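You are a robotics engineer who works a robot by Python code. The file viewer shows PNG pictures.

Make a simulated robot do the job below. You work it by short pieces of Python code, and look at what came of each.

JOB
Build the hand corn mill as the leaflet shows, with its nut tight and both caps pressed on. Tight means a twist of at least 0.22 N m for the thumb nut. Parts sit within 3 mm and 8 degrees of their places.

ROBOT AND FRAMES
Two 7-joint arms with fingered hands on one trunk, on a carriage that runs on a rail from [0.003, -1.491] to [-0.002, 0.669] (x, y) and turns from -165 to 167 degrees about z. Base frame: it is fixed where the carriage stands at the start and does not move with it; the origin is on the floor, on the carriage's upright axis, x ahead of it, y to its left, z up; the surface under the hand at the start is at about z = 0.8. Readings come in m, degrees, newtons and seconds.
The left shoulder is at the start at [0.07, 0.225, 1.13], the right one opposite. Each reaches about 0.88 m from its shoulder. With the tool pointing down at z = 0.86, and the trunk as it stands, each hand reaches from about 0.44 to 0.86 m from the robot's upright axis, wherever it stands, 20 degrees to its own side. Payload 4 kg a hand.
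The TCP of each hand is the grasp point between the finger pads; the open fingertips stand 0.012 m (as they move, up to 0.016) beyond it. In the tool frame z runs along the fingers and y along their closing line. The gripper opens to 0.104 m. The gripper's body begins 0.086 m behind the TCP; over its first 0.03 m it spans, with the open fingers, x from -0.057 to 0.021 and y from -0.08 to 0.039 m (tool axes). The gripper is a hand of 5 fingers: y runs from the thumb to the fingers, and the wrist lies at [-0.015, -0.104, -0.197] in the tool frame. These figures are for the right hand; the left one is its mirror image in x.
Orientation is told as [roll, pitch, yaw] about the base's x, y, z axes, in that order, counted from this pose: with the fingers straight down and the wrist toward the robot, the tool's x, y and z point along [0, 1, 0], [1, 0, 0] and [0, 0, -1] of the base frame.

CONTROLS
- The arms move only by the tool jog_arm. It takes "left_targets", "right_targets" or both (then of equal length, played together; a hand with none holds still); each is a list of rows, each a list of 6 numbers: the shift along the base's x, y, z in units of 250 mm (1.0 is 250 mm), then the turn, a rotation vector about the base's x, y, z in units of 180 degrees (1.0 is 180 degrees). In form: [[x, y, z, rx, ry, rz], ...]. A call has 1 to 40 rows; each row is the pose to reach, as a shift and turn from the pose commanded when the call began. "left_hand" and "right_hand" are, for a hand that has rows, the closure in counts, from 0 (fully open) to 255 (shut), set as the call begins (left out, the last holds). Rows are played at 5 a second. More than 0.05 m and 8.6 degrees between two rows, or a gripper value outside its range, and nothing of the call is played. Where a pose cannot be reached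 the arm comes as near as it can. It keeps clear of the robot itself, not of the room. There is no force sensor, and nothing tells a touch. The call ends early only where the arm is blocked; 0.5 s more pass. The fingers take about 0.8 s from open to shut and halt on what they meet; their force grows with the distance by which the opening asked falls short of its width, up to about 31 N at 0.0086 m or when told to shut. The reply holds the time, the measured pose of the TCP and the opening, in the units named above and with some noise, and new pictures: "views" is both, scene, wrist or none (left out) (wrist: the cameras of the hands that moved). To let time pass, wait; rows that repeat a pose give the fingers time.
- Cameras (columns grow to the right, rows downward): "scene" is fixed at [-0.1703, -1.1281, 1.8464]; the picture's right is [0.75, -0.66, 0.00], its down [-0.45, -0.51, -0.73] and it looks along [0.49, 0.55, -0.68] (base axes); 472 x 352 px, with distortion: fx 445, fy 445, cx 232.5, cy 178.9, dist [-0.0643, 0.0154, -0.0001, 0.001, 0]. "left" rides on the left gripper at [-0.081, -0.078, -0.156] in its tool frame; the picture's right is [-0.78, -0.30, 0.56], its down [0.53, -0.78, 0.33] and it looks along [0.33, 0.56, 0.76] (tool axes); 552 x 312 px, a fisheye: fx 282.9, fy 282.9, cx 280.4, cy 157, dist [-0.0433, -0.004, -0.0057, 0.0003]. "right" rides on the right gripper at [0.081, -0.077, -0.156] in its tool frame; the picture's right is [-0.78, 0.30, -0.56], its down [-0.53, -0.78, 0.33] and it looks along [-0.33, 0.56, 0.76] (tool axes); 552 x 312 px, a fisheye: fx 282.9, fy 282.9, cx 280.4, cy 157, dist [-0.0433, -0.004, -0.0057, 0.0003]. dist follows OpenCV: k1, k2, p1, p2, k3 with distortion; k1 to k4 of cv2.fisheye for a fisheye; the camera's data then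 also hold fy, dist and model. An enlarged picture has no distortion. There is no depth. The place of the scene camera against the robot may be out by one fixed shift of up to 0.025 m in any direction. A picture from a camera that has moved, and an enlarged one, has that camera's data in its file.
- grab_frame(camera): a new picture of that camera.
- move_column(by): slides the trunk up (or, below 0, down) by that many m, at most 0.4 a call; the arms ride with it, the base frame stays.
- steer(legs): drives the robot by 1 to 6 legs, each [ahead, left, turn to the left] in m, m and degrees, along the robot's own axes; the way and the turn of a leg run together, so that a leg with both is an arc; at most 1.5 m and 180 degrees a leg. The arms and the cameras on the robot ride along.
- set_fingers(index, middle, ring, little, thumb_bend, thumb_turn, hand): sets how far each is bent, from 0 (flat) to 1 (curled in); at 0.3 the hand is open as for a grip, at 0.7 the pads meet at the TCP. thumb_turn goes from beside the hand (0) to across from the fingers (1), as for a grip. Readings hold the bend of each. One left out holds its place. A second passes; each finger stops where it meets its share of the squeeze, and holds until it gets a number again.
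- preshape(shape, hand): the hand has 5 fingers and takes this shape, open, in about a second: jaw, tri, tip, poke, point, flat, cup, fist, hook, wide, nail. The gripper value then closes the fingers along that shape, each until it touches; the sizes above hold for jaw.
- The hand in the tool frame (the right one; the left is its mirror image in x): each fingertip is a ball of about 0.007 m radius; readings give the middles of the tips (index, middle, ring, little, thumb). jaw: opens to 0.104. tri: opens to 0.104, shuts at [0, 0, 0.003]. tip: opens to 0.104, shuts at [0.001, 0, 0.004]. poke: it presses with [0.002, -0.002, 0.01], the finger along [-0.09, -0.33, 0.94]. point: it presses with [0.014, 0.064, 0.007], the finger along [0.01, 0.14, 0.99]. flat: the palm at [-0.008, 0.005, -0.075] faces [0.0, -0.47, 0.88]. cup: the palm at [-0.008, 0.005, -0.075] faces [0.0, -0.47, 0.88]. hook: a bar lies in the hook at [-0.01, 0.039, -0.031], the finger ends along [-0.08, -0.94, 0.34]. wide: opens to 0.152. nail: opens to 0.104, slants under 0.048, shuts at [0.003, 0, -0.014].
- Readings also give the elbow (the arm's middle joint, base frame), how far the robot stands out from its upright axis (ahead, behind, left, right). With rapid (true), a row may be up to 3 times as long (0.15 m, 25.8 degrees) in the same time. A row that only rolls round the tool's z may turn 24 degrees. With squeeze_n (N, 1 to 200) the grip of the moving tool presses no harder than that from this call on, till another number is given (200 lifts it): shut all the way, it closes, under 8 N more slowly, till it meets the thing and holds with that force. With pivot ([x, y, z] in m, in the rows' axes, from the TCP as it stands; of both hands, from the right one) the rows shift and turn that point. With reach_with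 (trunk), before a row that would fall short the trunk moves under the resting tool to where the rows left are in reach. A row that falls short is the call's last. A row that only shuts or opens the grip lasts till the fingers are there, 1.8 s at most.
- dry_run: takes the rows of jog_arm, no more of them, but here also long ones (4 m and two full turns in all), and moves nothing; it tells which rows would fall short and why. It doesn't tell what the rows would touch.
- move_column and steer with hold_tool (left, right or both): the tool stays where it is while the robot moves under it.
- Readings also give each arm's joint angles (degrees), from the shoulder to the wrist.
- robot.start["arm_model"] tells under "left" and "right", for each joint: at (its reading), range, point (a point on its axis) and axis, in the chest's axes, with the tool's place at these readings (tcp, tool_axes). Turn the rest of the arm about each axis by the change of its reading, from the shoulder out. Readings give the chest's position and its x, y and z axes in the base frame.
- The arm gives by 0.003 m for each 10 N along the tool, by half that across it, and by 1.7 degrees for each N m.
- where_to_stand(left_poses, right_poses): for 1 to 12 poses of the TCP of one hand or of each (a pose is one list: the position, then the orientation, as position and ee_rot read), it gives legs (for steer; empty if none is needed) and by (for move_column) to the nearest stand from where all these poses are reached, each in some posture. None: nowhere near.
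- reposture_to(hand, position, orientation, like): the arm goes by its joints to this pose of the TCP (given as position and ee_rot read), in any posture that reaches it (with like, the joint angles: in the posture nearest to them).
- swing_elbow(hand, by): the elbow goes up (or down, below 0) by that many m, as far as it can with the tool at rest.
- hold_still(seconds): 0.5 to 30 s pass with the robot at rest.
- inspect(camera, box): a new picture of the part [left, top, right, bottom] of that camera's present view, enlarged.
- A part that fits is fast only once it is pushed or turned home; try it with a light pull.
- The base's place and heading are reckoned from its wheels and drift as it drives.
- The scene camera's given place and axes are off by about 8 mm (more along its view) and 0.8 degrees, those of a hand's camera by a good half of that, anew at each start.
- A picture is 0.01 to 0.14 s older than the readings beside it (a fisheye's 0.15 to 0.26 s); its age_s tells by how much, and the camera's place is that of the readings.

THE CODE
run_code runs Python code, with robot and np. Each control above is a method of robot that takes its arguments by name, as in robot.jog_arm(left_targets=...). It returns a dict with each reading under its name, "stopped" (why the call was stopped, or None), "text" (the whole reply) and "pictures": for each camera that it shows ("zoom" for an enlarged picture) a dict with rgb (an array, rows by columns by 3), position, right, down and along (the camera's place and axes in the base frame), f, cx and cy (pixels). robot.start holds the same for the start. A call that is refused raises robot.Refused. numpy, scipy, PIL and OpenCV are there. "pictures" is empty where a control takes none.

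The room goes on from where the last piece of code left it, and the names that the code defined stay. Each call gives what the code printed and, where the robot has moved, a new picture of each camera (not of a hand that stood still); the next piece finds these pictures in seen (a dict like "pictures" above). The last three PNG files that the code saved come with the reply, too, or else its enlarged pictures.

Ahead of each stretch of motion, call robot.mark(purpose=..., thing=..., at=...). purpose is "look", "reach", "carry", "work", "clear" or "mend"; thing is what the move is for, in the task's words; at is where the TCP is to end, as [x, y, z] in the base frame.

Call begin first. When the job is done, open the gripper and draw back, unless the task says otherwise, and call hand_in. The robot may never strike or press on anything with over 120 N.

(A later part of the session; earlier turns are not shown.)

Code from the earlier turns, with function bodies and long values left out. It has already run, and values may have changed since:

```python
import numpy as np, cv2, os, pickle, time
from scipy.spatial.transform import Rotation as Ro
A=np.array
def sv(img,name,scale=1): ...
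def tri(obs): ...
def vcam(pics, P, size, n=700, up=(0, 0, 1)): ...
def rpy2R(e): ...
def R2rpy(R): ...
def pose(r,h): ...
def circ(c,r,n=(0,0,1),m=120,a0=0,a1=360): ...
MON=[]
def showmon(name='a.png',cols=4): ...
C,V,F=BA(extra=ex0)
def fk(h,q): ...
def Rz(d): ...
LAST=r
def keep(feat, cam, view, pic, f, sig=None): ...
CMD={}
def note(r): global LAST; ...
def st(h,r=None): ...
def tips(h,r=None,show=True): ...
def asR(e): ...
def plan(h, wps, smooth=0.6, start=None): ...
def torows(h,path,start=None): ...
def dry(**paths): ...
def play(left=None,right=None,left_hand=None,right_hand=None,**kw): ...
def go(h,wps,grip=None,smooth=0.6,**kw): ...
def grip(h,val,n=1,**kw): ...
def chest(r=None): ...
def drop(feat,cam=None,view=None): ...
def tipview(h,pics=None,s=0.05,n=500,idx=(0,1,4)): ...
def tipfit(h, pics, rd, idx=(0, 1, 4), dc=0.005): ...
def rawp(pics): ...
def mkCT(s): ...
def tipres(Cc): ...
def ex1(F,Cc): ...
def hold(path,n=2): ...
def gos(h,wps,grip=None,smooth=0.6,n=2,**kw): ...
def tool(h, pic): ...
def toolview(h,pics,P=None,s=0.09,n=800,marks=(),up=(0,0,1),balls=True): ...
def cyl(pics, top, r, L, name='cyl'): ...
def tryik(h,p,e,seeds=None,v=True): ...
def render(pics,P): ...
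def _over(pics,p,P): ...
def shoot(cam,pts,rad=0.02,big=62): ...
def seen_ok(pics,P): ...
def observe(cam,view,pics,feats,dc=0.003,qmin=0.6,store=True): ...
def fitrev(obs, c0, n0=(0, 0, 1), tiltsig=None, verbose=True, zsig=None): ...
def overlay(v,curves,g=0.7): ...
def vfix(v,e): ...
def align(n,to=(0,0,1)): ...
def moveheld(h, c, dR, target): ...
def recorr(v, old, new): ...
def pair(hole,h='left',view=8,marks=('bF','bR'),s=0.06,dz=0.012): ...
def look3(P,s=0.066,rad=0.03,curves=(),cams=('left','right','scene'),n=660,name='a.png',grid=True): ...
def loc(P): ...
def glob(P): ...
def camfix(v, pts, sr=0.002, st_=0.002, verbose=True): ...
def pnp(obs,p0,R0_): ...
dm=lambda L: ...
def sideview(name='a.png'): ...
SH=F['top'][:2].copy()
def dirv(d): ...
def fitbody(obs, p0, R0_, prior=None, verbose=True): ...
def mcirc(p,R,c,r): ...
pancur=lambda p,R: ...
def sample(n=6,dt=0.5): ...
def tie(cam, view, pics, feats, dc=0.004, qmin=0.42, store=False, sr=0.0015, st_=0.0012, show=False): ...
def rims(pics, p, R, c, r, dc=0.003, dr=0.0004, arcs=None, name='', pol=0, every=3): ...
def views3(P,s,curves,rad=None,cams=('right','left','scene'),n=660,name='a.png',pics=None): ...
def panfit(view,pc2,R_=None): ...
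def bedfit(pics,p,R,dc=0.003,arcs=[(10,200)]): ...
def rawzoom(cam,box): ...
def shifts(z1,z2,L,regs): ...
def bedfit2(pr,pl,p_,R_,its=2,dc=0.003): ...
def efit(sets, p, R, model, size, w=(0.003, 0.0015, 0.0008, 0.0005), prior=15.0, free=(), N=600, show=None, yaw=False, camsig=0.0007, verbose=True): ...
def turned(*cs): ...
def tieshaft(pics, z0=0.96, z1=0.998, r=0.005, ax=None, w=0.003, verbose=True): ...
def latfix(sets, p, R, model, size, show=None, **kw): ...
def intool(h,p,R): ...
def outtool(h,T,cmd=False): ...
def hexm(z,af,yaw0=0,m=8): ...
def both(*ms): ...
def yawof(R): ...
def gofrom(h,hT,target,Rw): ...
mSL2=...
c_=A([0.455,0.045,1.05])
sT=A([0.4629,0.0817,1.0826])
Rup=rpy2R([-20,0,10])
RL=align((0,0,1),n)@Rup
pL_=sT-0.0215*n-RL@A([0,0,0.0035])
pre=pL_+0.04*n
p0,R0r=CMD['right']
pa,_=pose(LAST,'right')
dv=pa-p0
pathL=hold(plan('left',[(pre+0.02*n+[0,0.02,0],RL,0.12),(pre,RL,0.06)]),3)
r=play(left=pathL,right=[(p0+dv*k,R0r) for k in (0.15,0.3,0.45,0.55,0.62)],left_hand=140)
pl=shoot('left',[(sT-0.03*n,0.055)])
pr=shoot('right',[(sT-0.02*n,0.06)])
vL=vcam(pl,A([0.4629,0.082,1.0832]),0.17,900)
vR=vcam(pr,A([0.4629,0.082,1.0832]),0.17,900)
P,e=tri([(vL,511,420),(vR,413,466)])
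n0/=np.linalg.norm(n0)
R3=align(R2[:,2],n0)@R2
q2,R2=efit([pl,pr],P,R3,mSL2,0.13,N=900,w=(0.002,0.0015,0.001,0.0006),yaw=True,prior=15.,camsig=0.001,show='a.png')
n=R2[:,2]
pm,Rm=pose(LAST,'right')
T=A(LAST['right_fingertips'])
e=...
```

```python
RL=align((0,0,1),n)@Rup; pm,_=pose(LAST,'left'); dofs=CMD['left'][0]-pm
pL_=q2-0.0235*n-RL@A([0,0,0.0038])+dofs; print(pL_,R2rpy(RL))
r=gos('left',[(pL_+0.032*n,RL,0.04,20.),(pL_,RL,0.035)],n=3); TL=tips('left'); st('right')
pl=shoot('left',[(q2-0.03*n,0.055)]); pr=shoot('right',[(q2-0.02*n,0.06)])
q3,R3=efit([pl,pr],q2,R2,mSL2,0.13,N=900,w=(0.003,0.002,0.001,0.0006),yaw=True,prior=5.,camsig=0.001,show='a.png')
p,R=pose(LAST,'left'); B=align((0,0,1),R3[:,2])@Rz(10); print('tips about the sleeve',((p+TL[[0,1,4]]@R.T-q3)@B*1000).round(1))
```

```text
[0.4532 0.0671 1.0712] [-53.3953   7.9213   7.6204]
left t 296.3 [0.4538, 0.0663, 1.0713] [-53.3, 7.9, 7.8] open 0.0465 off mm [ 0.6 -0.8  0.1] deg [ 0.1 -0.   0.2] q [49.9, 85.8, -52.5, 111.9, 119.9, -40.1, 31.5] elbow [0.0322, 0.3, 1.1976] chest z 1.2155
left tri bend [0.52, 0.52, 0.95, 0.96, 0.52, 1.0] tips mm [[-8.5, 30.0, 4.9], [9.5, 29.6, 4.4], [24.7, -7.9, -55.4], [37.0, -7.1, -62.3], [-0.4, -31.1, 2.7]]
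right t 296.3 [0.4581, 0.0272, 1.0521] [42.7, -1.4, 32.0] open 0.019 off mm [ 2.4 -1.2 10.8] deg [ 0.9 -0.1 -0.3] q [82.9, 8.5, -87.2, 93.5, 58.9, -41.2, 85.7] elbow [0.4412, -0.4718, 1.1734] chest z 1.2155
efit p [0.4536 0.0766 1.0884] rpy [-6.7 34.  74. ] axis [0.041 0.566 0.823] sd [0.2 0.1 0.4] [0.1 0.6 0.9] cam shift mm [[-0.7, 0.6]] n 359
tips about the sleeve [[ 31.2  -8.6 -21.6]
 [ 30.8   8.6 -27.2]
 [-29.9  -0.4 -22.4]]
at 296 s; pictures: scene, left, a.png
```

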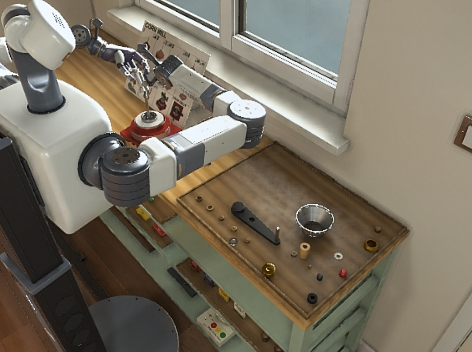

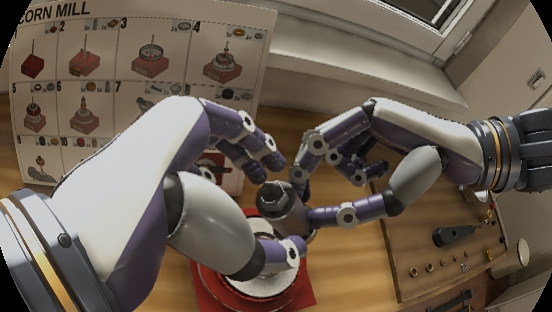

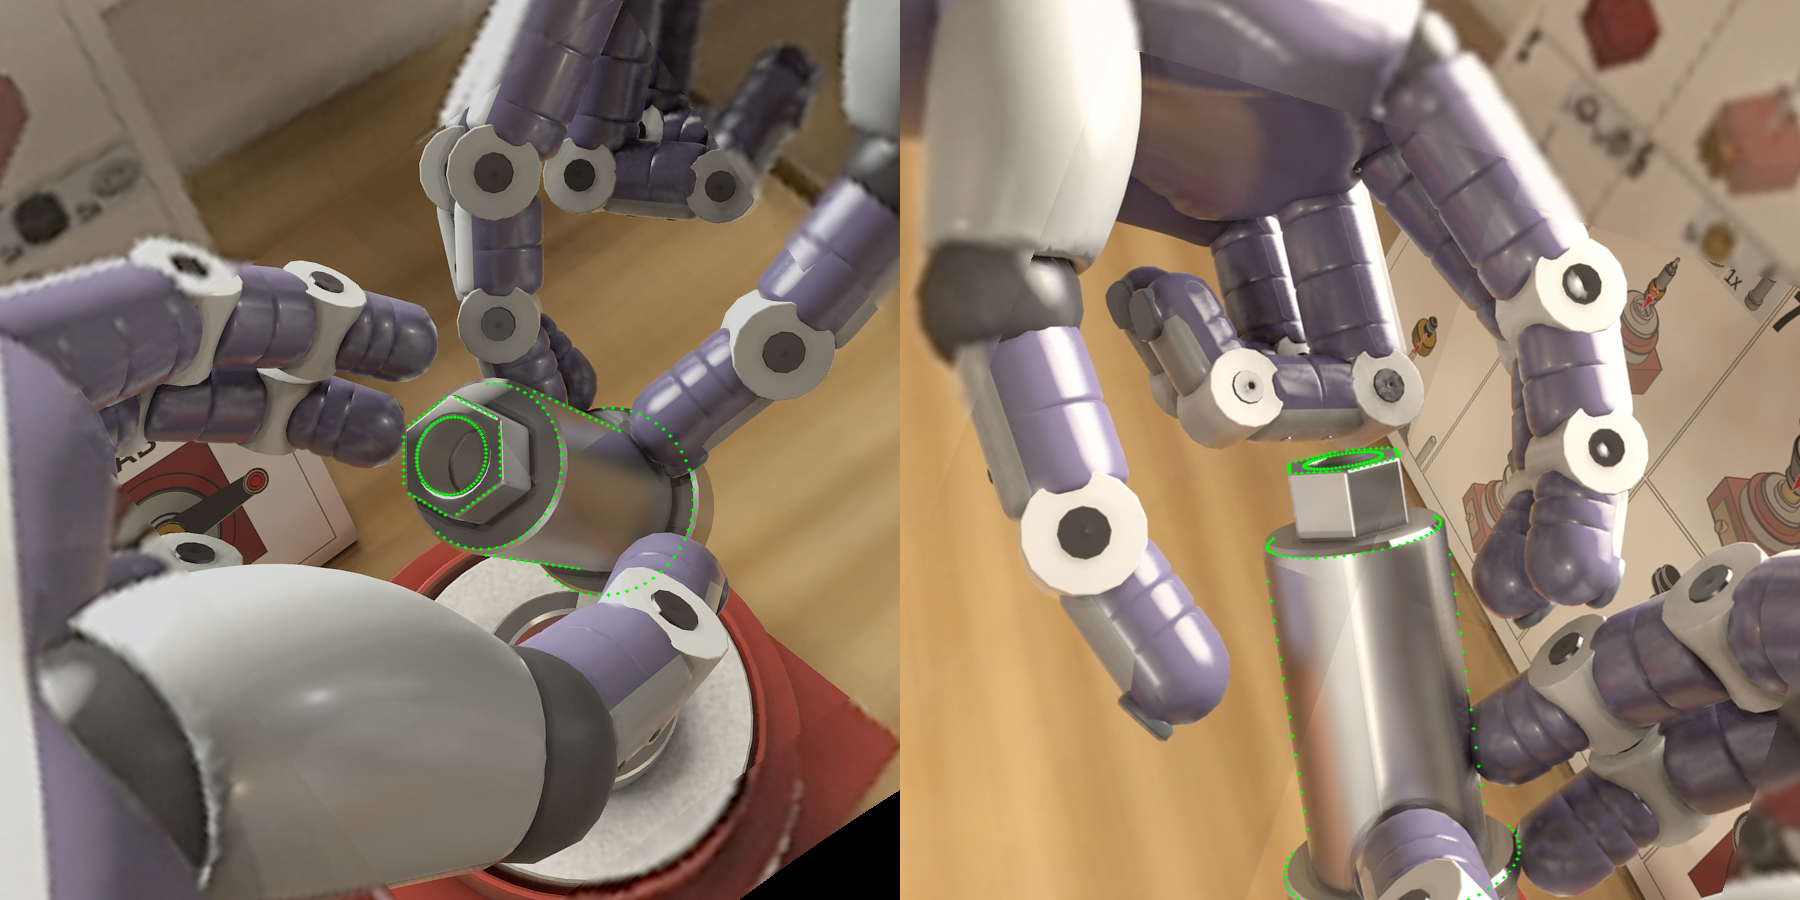

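```python
grip('left',212,8,squeeze_n=200)
p0,R0r=CMD['right']; pa,_=pose(LAST,'right'); zt=R0r[:,2]
path=hold(plan('right',[(pa+[0,0,0.001],None,0.02),(pa-0.025*zt+[0.002,-0.004,0],None,0.05),((0.50,-0.05,1.06),None,0.12),((0.52,-0.10,1.03),rpy2R([44,0,32]),0.12)],smooth=0.4),3)
r=play(right=path,right_hand=130); tips('right'); st('left'); TL=tips('left')
pl=shoot('left',[(q3-0.03*n,0.055),(A([*SH[:2],0.97]),0.04)]); pr=shoot('right',[(q3-0.03*n,0.06),(A([*SH[:2],0.98]),0.03)])
pl=tieshaft(pl,0.94,0.97); pr=tieshaft(pr,0.96,0.998); showmon('b.png')
q4,R4=efit([pl,pr],q3,R3,mSL2,0.17,N=900,w=(0.003,0.002,0.001,0.0006),yaw=True,prior=5.,camsig=0.001,show='a.png')
```

```text
left t 298.9 [0.4536, 0.066, 1.0714] [-53.3, 7.9, 7.9] open 0.0207 off mm [ 0.4 -1.1  0.2] deg [ 0.1 -0.   0.3] q [49.9, 85.8, -52.5, 112.0, 119.8, -40.0, 31.6] elbow [0.0341, 0.3007, 1.2014] chest z 1.2155
left tri bend [0.63, 0.65, 1.0, 1.0, 0.61, 1.0] tips mm [[-7.9, 16.4, 3.6], [10.2, 14.6, 3.4], [25.0, -4.3, -66.2], [36.8, -4.8, -70.5], [0.3, -17.6, 1.6]]
right t 302.8 [0.521, -0.1022, 1.0296] [44.2, 0.3, 32.1] open 0.0515 off mm [ 1.  -2.2 -0.4] deg [0.  0.4 0.1] q [80.3, 28.6, -86.8, 98.3, 78.1, -35.0, 62.4] elbow [0.4214, -0.591, 1.1651] chest z 1.2163
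right tri bend [0.5, 0.5, 0.95, 0.96, 0.5, 1.0] tips mm [[8.6, 33.9, 3.5], [-9.6, 33.1, 4.0], [-24.9, -7.1, -56.2], [-35.9, -8.2, -62.1], [-0.1, -33.8, 2.8]]
left t 302.8 [0.4534, 0.0673, 1.0701] [-53.4, 7.9, 7.7] open 0.0212 off mm [ 0.2  0.2 -1.1] deg [-0.  -0.   0.1] q [49.7, 85.8, -52.5, 112.0, 119.9, -39.9, 31.4] elbow [0.0342, 0.2982, 1.2005] chest z 1.2163
left tri bend [0.63, 0.64, 1.0, 1.0, 0.62, 1.0] tips mm [[-9.5, 16.6, 3.8], [9.0, 15.7, 2.6], [25.0, -4.3, -66.2], [36.8, -4.8, -70.5], [-1.1, -19.0, 2.1]]
shaft seen -3.0 mm along [0.84 0.55 0.  ]
shaft seen -0.3 mm along [-0.99 -0.14  0.  ]
efit p [0.4527 0.0774 1.0877] rpy [-10.5  35.5  69.2] axis [0.031 0.598 0.801] sd [0.2 0.2 0.4] [0.1 0.9 1.3] cam shift mm [[1.4, -1.1]] n 268
at 303 s; pictures: scene, right, left, b.png, a.png
```

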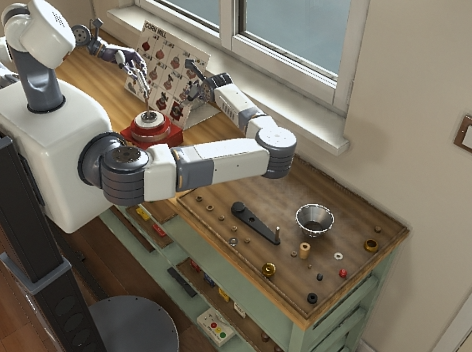

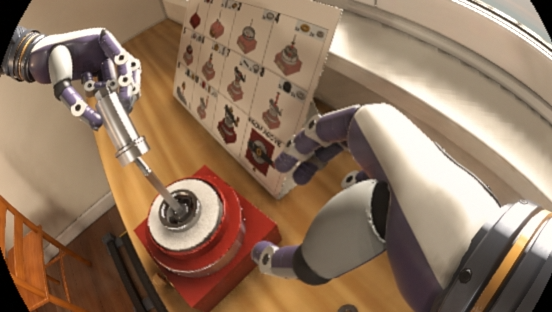

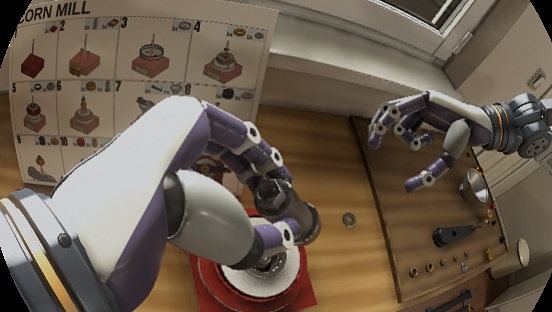

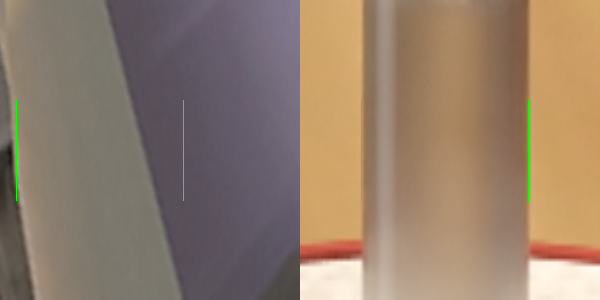

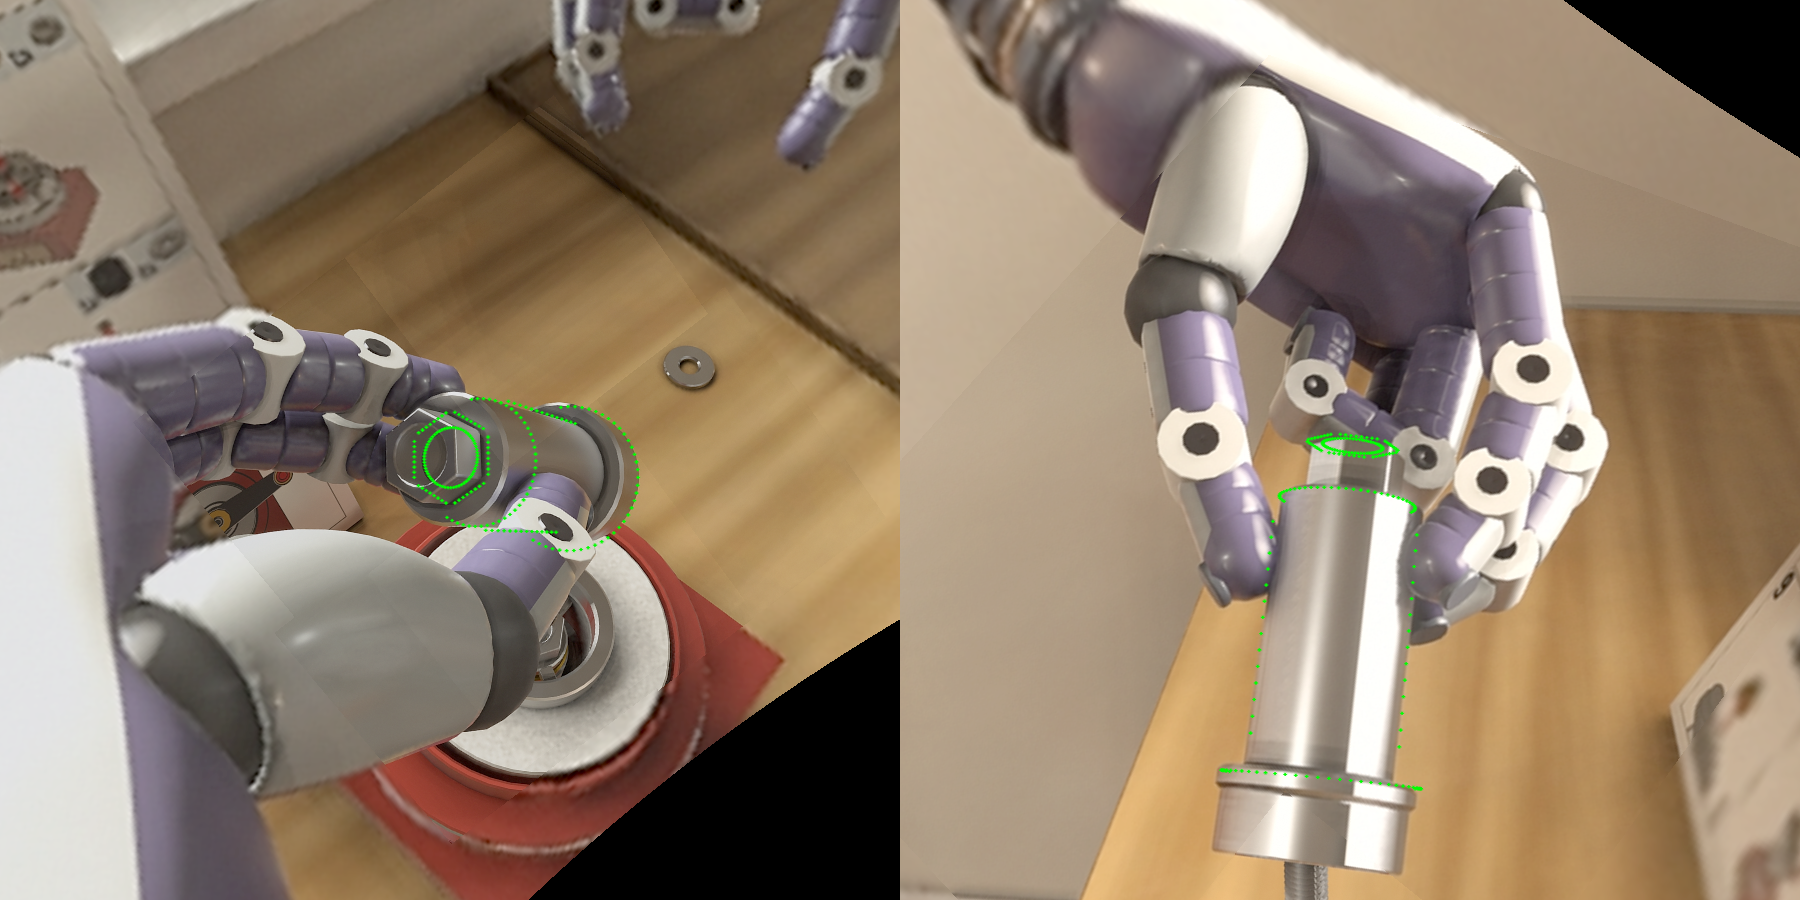

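```python
pl=shoot('left',[(q3-0.03*n,0.055)])
q4,R4=efit([pl,pr],q3,R3,mSL2,0.17,N=900,w=(0.003,0.002,0.001,0.0006),yaw=True,prior=5.,camsig=0.001)
hT=intool('left',q4,R4); n=R4[:,2]; E=q4-0.0639*n; print('entry',E,'yaw upright',yawof(align(n)@R4))
dR=align(n); p0,R0l=CMD['left']; rv=Ro.from_matrix(dR).as_rotvec(); E1=A([SH[0],SH[1],1.046]); path=[]
for s in np.linspace(0,1,12)[1:]:
    k=s*s*(3-2*s); D=Ro.from_rotvec(rv*k).as_matrix(); Ek=E+(E1-E)*min(1,k*1.0)+A([0,0,0.003*np.sin(np.pi*min(1,s*1.3))])
    path.append((Ek+D@(p0-E),D@R0l))
if dry(left=path):
    play(left=hold(path,3)); TL=tips('left')
    q,Rq=outtool('left',hT)
    pl=shoot('left',[(q-[0,0,0.03],0.05),(A([*SH[:2],0.95]),0.05),(F['runS'],0.06)]); pr=shoot('right',[(q-[0,0,0.04],0.055),(A([*SH[:2],0.98]),0.03)])
    pr=tieshaft(pr,0.96,0.998); showmon('b.png')
    q,Rq=efit([pr,pl],q,Rq,mSL2,0.22,N=1000,w=(0.003,0.002,0.001,0.0006),yaw=True,prior=5.,camsig=0.001,show='a.png')
```

```text
efit p [0.4545 0.0797 1.0883] rpy [-6.7 37.2 74.5] axis [0.049 0.609 0.791] sd [0.2 0.1 0.4] [0.2 0.9 1.1] cam shift mm [[0.1, 0.6]] n 333
entry [0.4514 0.0407 1.0378] yaw upright 76.73512935223835
dry left 11 every row is in reach
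left t 306.6 [0.4493, 0.0358, 1.0897] [-16.8, -0.8, 10.1] open 0.0204 off mm [-0.3  0.5  1.1] deg [-0.2  0.2  0.2] q [64.0, 73.5, -50.3, 128.6, 70.4, -71.8, 61.4] elbow [0.1038, 0.2926, 1.1825] chest z 1.2206
left tri bend [0.62, 0.64, 1.0, 1.0, 0.62, 1.0] tips mm [[-9.5, 16.6, 3.8], [9.0, 15.7, 2.6], [25.0, -4.3, -66.2], [36.8, -4.8, -70.5], [0.2, -17.9, 3.2]]
shaft seen -0.2 mm along [-0.99 -0.13  0.  ]
efit p [0.4497 0.0343 1.1089] rpy [ 0.4  0.1 73.1] axis [ 0.007 -0.001  1.   ] sd [0.1 0.2 0.1] [0.1 0.1 1.2] cam shift mm [[-0.2, -0.2]] n 392
at 307 s; pictures: scene, left, b.png, a.png
```

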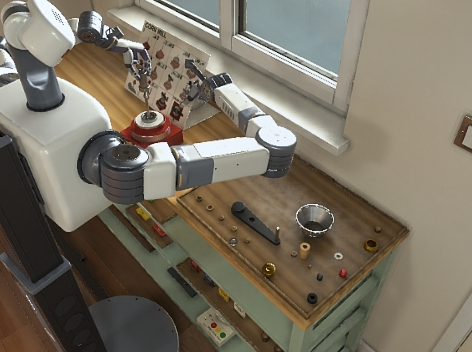

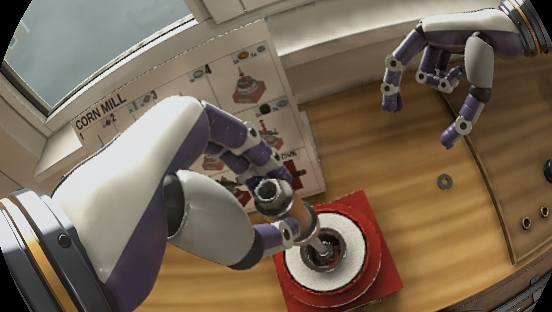

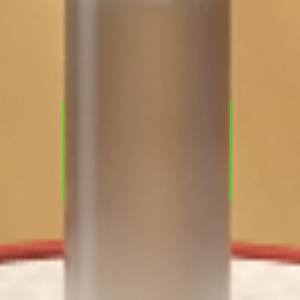

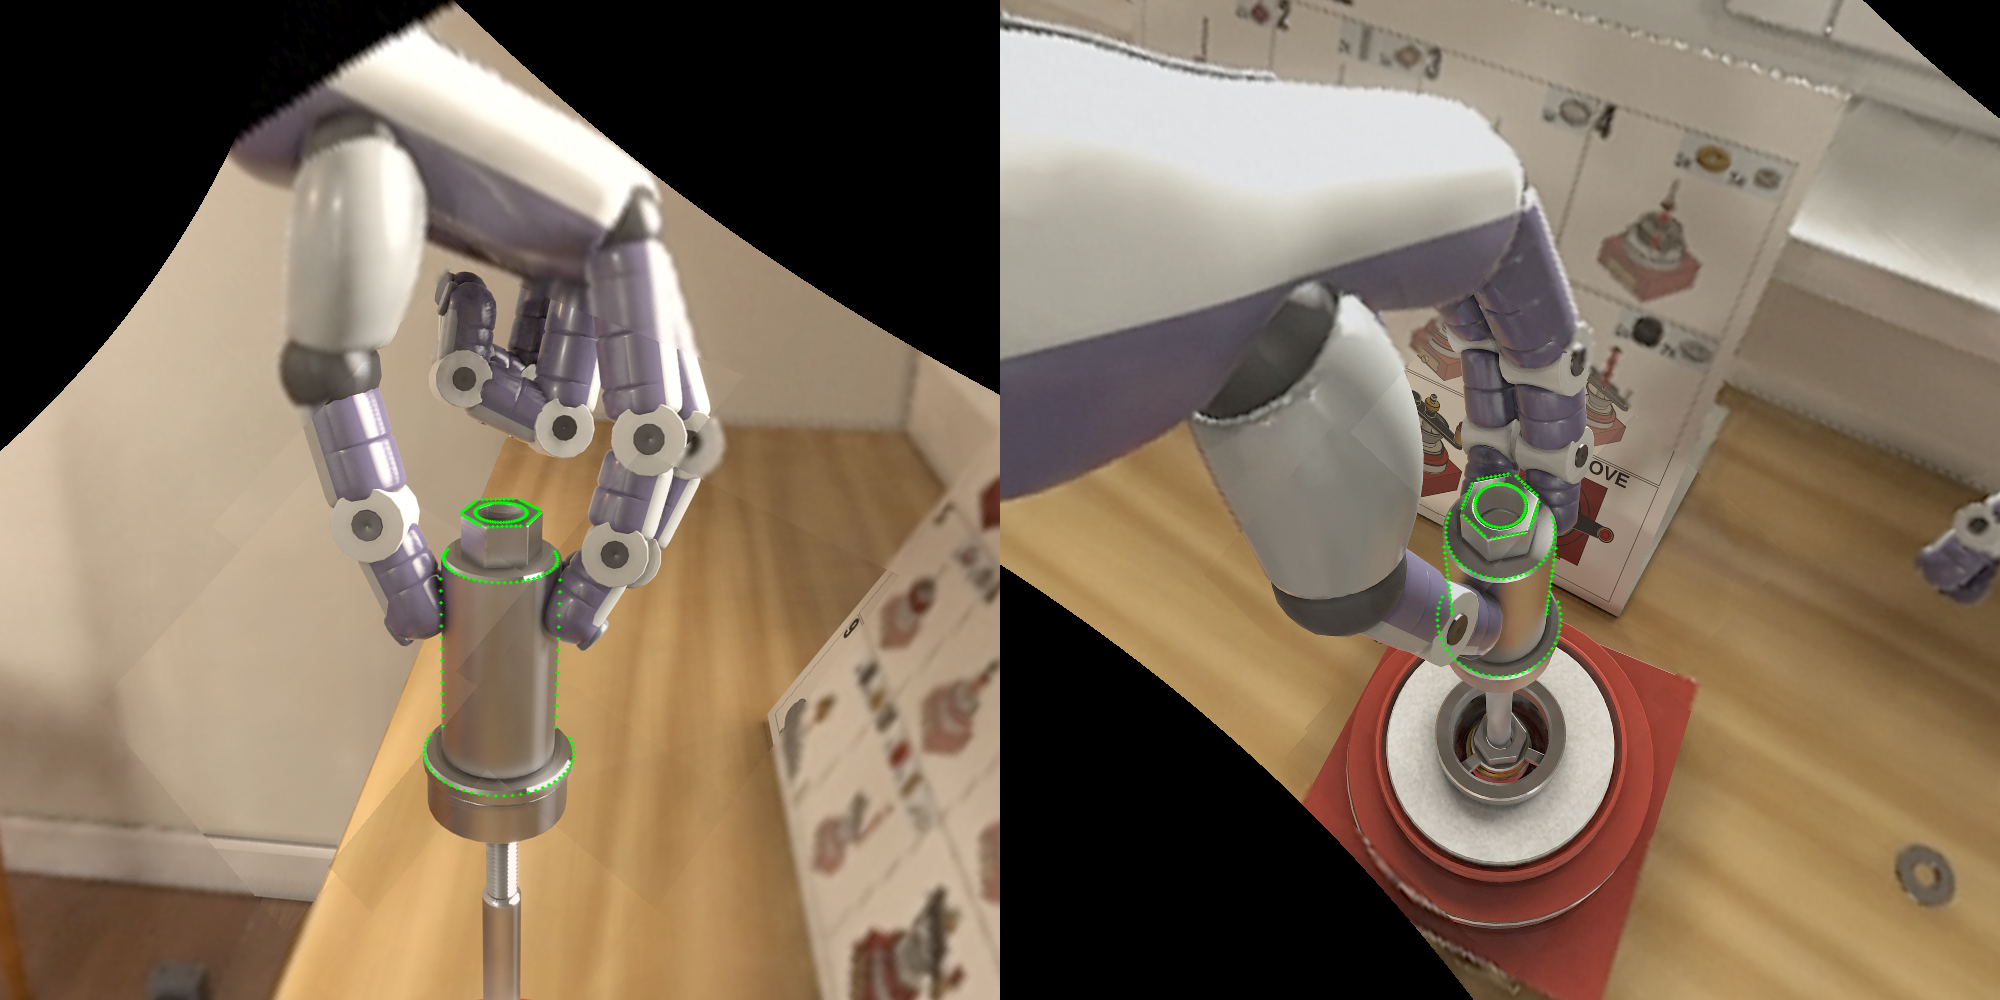

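```python
pl=tieshaft(pl,0.935,0.975)
q,Rq=efit([pr,pl],q,Rq,mSL2,0.16,N=1000,w=(0.002,0.001,0.0006),yaw=True,prior=5.,camsig=0.0002)
print('entry',((q-0.0639*Rq[:,2]-A([*SH[:2],1.041]))*1000).round(1))
_=tieshaft(pr,1.035,1.043,r=0.0168,w=0.003); _=tieshaft(pr,1.006,1.02,r=0.004,w=0.002); _=tieshaft(pl,1.036,1.043,r=0.0168,w=0.003); showmon('b.png')
cur=[circ([*SH[:2],z],r) for z,r in ((1.047,0.018),(1.0335,0.0168),(0.99,0.005),(0.96,0.005),(0.9268,0.0272))]
sv(np.hstack([overlay(vcam(s,A([*SH[:2],1.025]),0.07,900),cur) for s in (pr,pl)]),'a.png')
```

```text
shaft seen 0.4 mm along [-0.52  0.86  0.  ]
efit p [0.4498 0.0343 1.1088] rpy [ 0.5  0.3 73.4] axis [0.01  0.002 1.   ] sd [0.1 0.2 0.1] [0.1 0.1 1.2] cam shift mm [[0.0, -0.2]] n 391
entry [-0.7 -0.6  3.9]
shaft seen 1.3 mm along [-0.99 -0.13  0.  ]
shaft seen 0.15 mm along [-0.99 -0.13  0.  ]
shaft seen -1.7 mm along [-0.52  0.85  0.  ]
at 307 s; pictures: b.png, a.png
```

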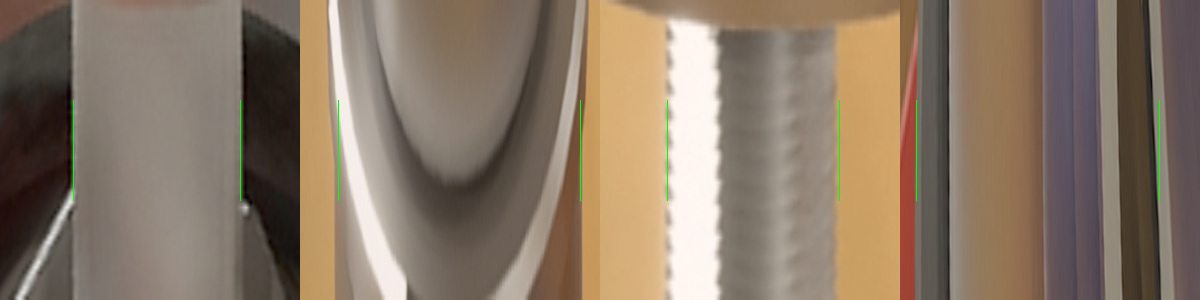

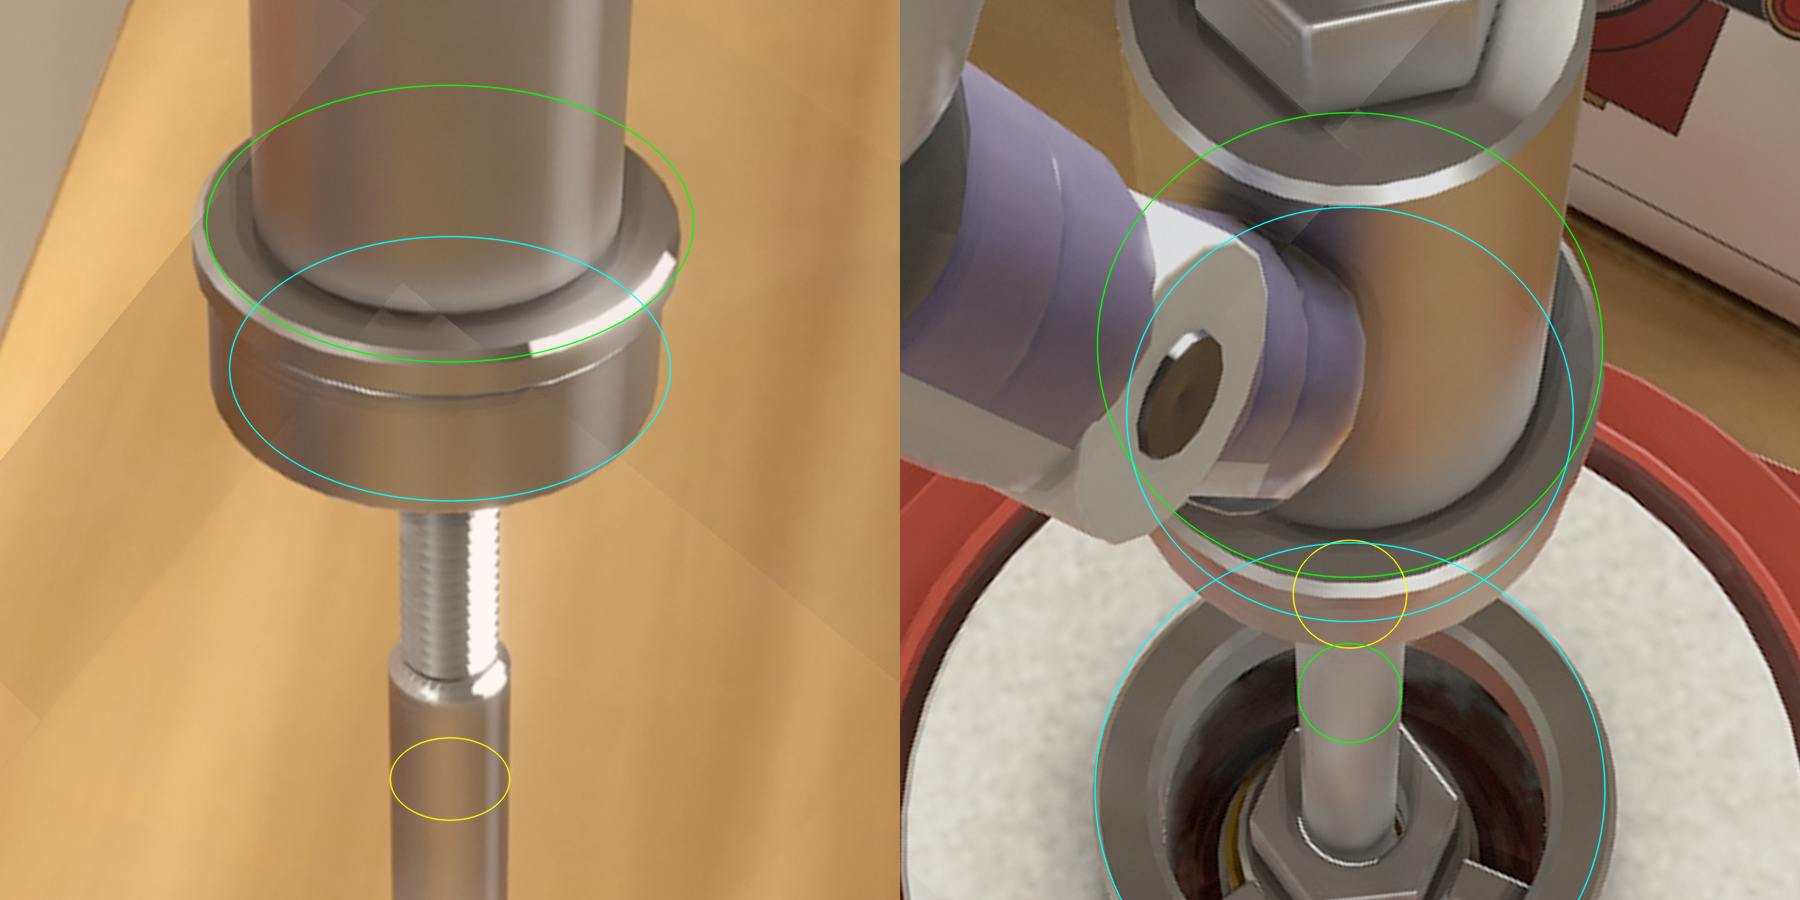

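```python
E=A([SH[0]-0.0009,SH[1]-0.00055,1.0449]); p1,R1=moveheld('left',E,align(Rq[:,2]),[SH[0],SH[1],1.044])
r=gos('left',[(p1,R1,0.006,3.),(p1-[0,0,0.009],R1,0.012)],n=3); TL=tips('left')
def slvcheck(zt,show='a.png',zs=(0.96,0.998),yaw=73.):
    q=A([SH[0],SH[1],zt])
    pl=shoot('left',[(q-[0,0,0.03],0.05),(F['runS'],0.06)]); pr=shoot('right',[(q-[0,0,0.04],0.055),(A([*SH[:2],sum(zs)/2]),0.03)])
    pr=tieshaft(pr,*zs); MON.clear()
    q,Rq=efit([pr,pl],q,Rz(yaw),mSL2,0.19,N=900,w=(0.003,0.002,0.001,0.0006),yaw=True,prior=5.,camsig=0.001,show=show)
    print('in tool',intool('left',q,Rq)[0]); return q,Rq,pr,pl
print('before',hT[0]); q,Rq,pr,pl=slvcheck(1.099)
```

```text
left t 308.9 [0.4495, 0.0357, 1.0782] [-17.0, -1.6, 9.9] open 0.0205 off mm [-0.6 -0.  -0.5] deg [-0.3  0.  -0. ] q [62.2, 74.2, -50.9, 129.2, 68.4, -69.5, 61.8] elbow [0.0953, 0.2938, 1.1785] chest z 1.2206
left tri bend [0.63, 0.64, 1.0, 1.0, 0.62, 1.0] tips mm [[-7.9, 15.6, 3.5], [9.0, 15.7, 2.6], [25.0, -4.3, -66.2], [36.8, -4.8, -70.5], [0.2, -17.9, 3.2]]
before [-0.0076  0.0002 -0.0207]
shaft seen -0.3 mm along [-0.99 -0.14  0.  ]
efit p [0.4494 0.035  1.0986] rpy [-1.2  1.5 74.5] axis [-0.013  0.03   0.999] sd [0.1 0.2 0.1] [0.1 0.1 1.1] cam shift mm [[-0.4, -0.9]] n 395
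in tool [-0.0066  0.0004 -0.0193]
at 309 s; pictures: scene, left, a.png
```

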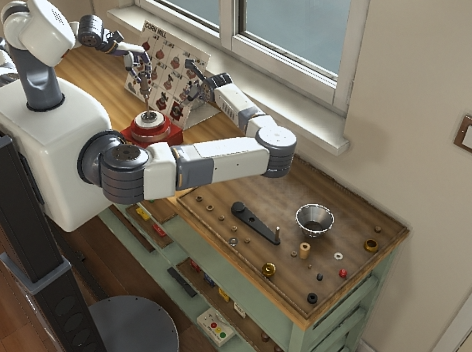

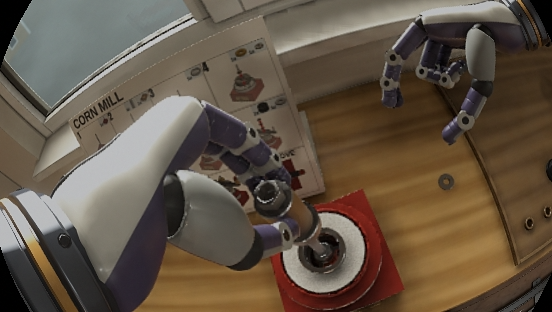

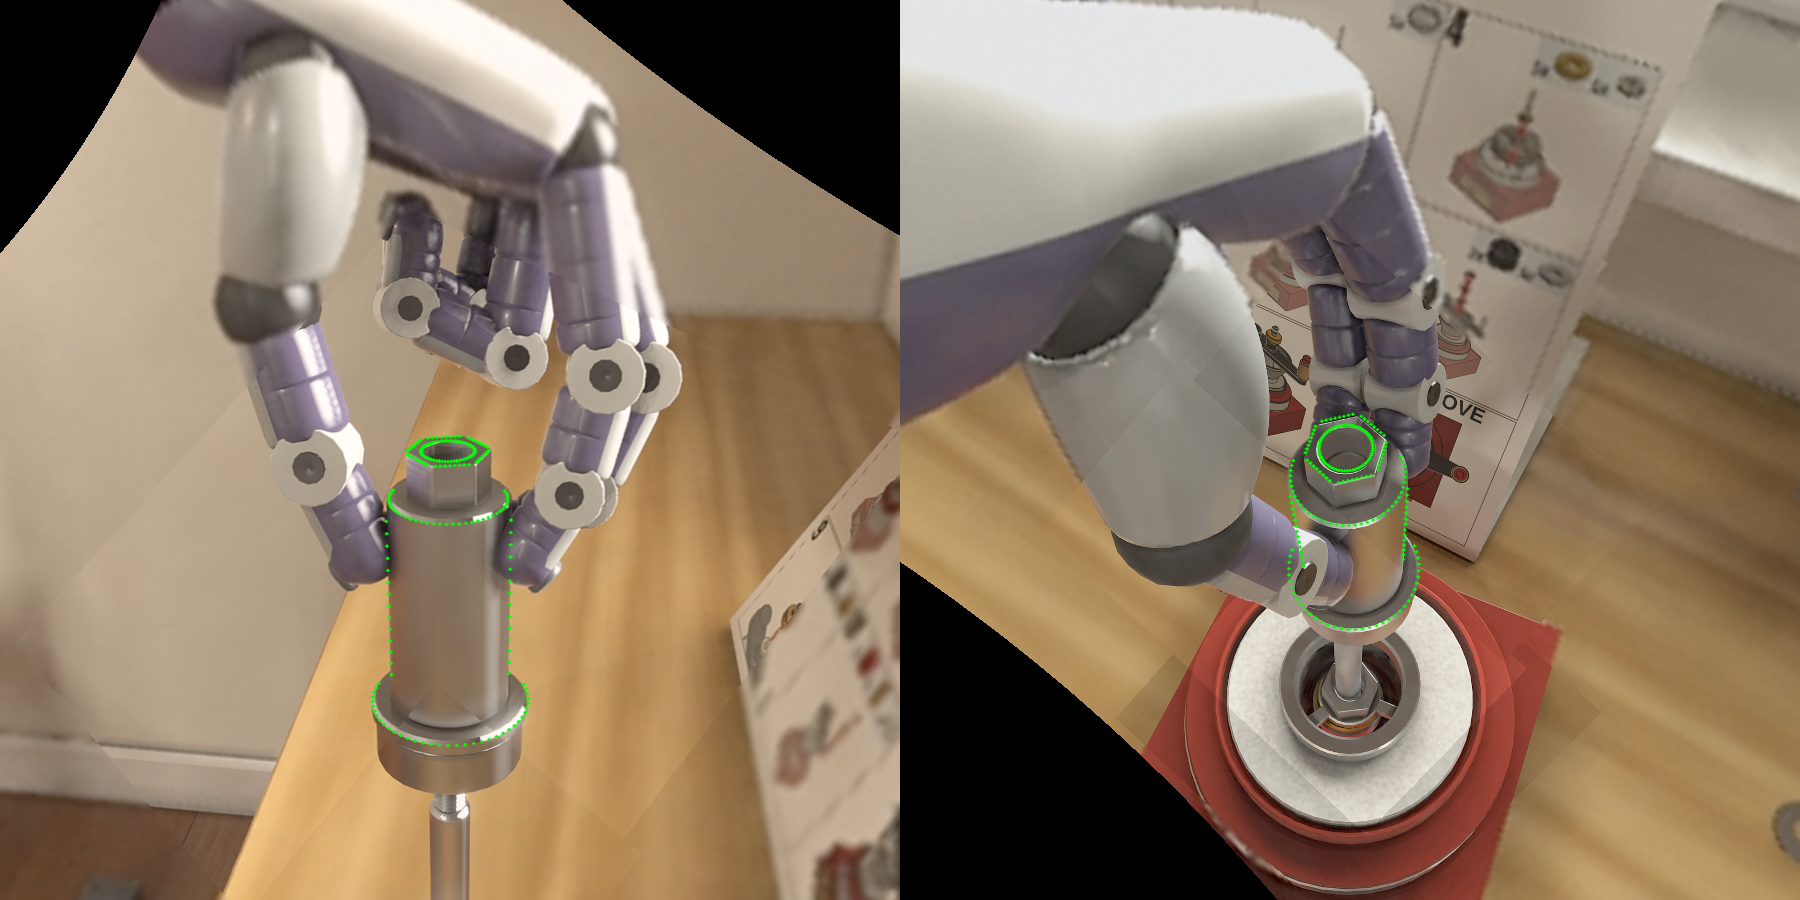

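```python
src='''
def guarded(h,dz,step=0.012,v=0.03,tol=0.0042,lat=None,dR=None,piv=None):
    # goes down in short steps and stops when the hand is held back or a finger is pushed aside
    p0,R0_=CMD[h]; n=int(np.ceil(abs(dz)/step)); T0=A(LAST[h+'_fingertips'])[[0,4]]; lat=np.zeros(3) if lat is None else A(lat,float)
    rv=np.zeros(3) if dR is None else Ro.from_matrix(dR).as_rotvec(); piv=p0 if piv is None else A(piv,float); m=max(2,int(round(abs(dz)/n/v/0.2)))
    for i in range(n):
        path=[]
        for j in range(1,m+1):
            s=(i+j/m)/n; k=min(1,s*n if dR is None else s*min(n,2)); D=Ro.from_rotvec(rv*k).as_matrix()
            path.append((piv+D@(p0-piv)+lat*k+A([0,0,dz*s]),D@R0_))
        r=note(robot.jog_arm(**{h+'_targets':torows(h,path)})); CMD[h]=path[-1]
        e=A(r[h+'_position'])-CMD[h][0]; dT=np.linalg.norm(A(r[h+'_fingertips'])[[0,4]]-T0,axis=1).max()
        print(' step',i,'z',round(CMD[h][0][2],4),'off',(e*1000).round(1),'fingers',round(dT*1000,1))
        if r.get('stopped') or np.linalg.norm(e)>tol or dT>0.005: print('HELD BACK'); return False
    return True
'''
open('/workdir/lib16.py','w').write(src); exec(src)
nn=A([-0.010,0.022,1.0]); nn/=np.linalg.norm(nn)
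ok=guarded('left',-0.036,lat=[0.0004,-0.0002,0],dR=Rz(-3)@align(nn),piv=q)
tips('left'); q,Rq,pr,pl=slvcheck(1.0626,zs=(0.94,0.97),yaw=71.)
```

```text
step 0 z 1.0667 off [0.3 0.3 0.2] fingers 0.0
 step 1 z 1.0547 off [ 0.6 -0.1  0.6] fingers 0.0
 step 2 z 1.0427 off [ 1.2  0.6 -0.6] fingers 0.0
left tri bend [0.63, 0.64, 1.0, 1.0, 0.62, 1.0] tips mm [[-7.9, 15.6, 3.5], [9.0, 15.7, 2.6], [25.0, -4.3, -66.2], [36.8, -4.8, -70.5], [0.2, -17.9, 3.2]]
shaft seen -0.2 mm along [-0.99 -0.14  0.  ]
efit p [0.4509 0.0347 1.0647] rpy [ 0.2 -0.3 69.9] axis [ 0.001 -0.006  1.   ] sd [0.1 0.2 0.2] [0.1 0.1 1.2] cam shift mm [[-0.7, 1.7]] n 375
in tool [-0.0076 -0.0003 -0.0213]
at 311 s; pictures: scene, left, a.png
```

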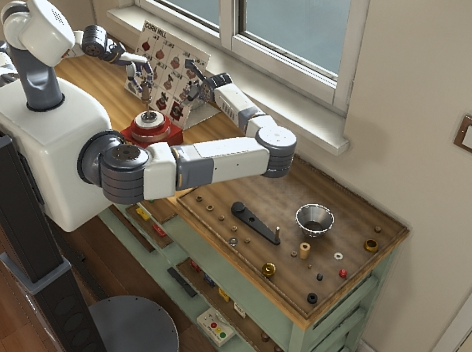

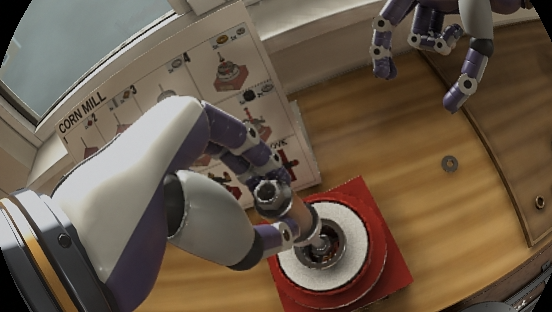

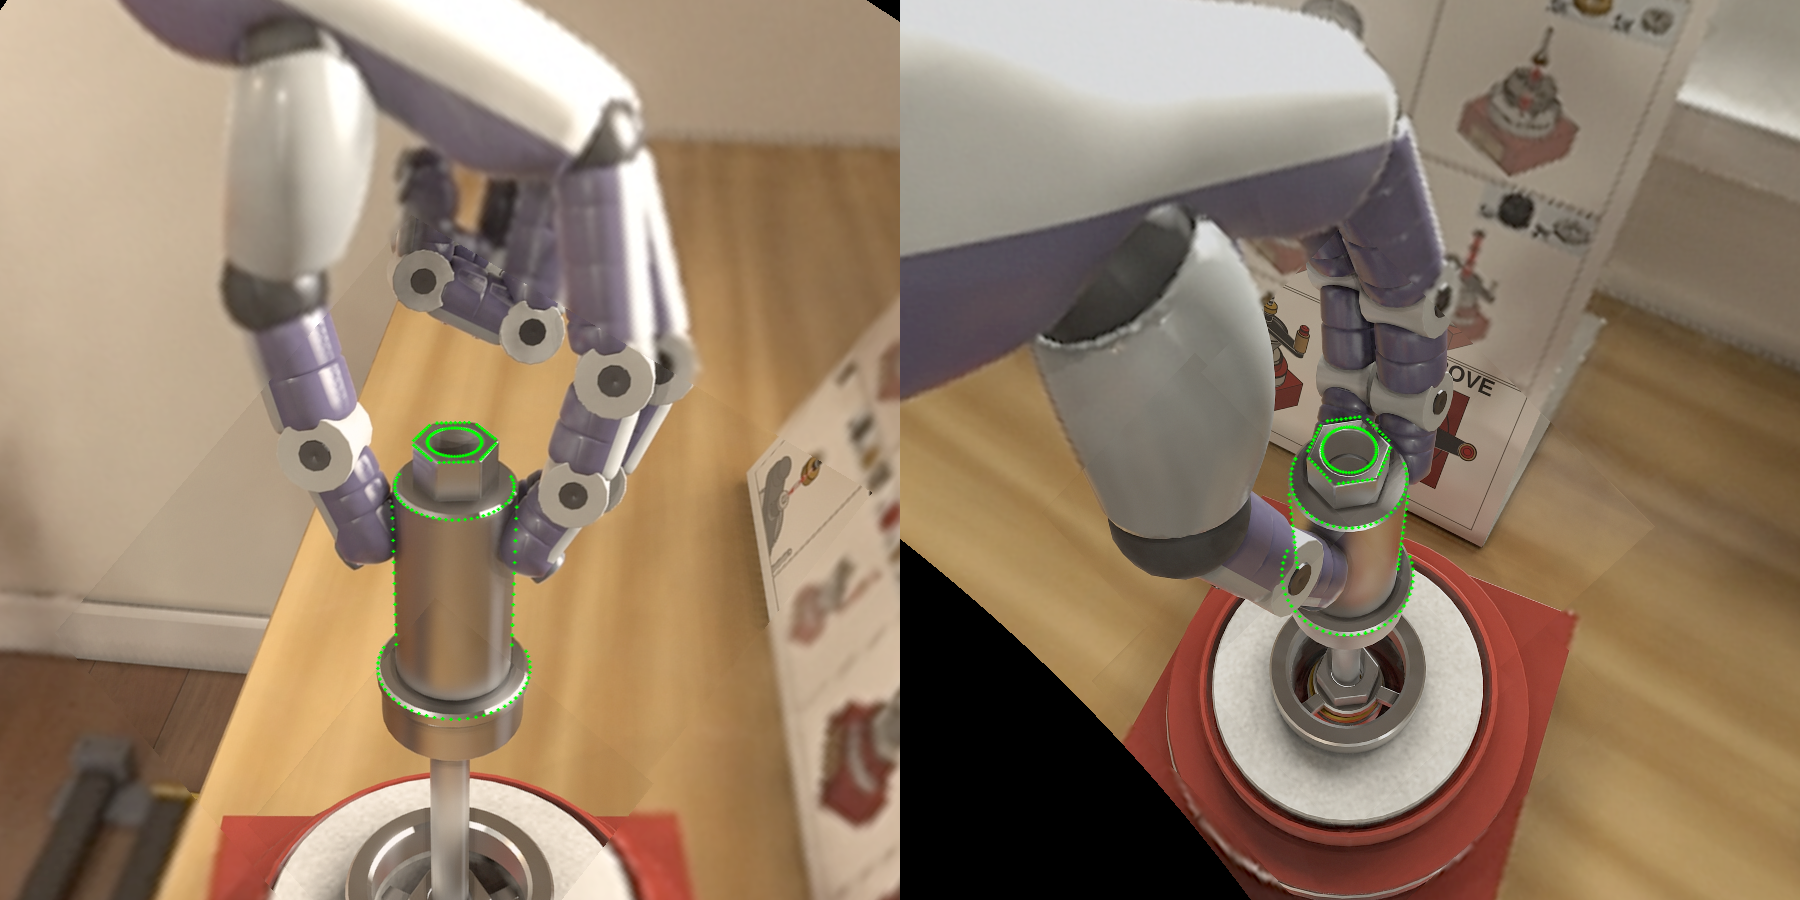

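```python
ok=guarded('left',-0.0635,step=0.013,v=0.035,lat=[-0.0008,0,0])
tips('left')
q=A([SH[0],SH[1],1.0]); Rq=Rz(70)
pl=shoot('left',[(q-[0,0,0.0],0.03),(F['runS'],0.06),(F['top'],0.012)]); pr=shoot('right',[(q-[0,0,0.04],0.055),(F['top'],0.02)])
pr=tie('right',42,pr,['top']); 
q,Rq=efit([pr,pl],q,Rq,mSL2,0.19,N=900,w=(0.003,0.002,0.001,0.0006),yaw=True,prior=5.,camsig=0.001,show='a.png')
q2,R2=efit([pl],q,Rq,hexm(0,0.0158,m=14),0.03,N=700,w=(0.0015,0.001,0.0006,0.0004),yaw=True,prior=4.,show='b.png')
```

```text
step 0 z 1.03 off [ 0.4 -1.4 -0.4] fingers 0.0
 step 1 z 1.0173 off [ 0.6 -1.4 -1.3] fingers 0.0
 step 2 z 1.0046 off [ 1.6 -0.6 -2.2] fingers 0.0
 step 3 z 0.9919 off [-0.1 -0.7 -0.6] fingers 0.0
 step 4 z 0.9792 off [-0.3 -0.7  0.6] fingers 0.0
left tri bend [0.63, 0.64, 1.0, 1.0, 0.62, 1.0] tips mm [[-7.9, 15.6, 3.5], [9.0, 15.7, 2.6], [25.0, -4.3, -66.2], [36.8, -4.8, -70.5], [0.2, -17.9, 3.2]]
right 42 {'top': (0.4, -1.2, 0.74)}
camfix deg [ 0.01 -0.01  0.  ] mm [-0.3  0.3  0.5] res [0.1]
efit p [0.4495 0.0366 1.0012] rpy [-0.7 -0.5 69.9] axis [-0.014 -0.005  1.   ] sd [0.1 0.3 0.3] [0.1 0.1 1.3] cam shift mm [[1.4, 1.5]] n 358
efit p [0.4541 0.0391 0.9914] rpy [-3.4  2.3 67.2] axis [-0.04   0.059  0.997] sd [0.7 0.4 1.3] [1.2 1.4 1.3] cam shift mm [] n 66
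at 315 s; pictures: scene, left, a.png, b.png
```

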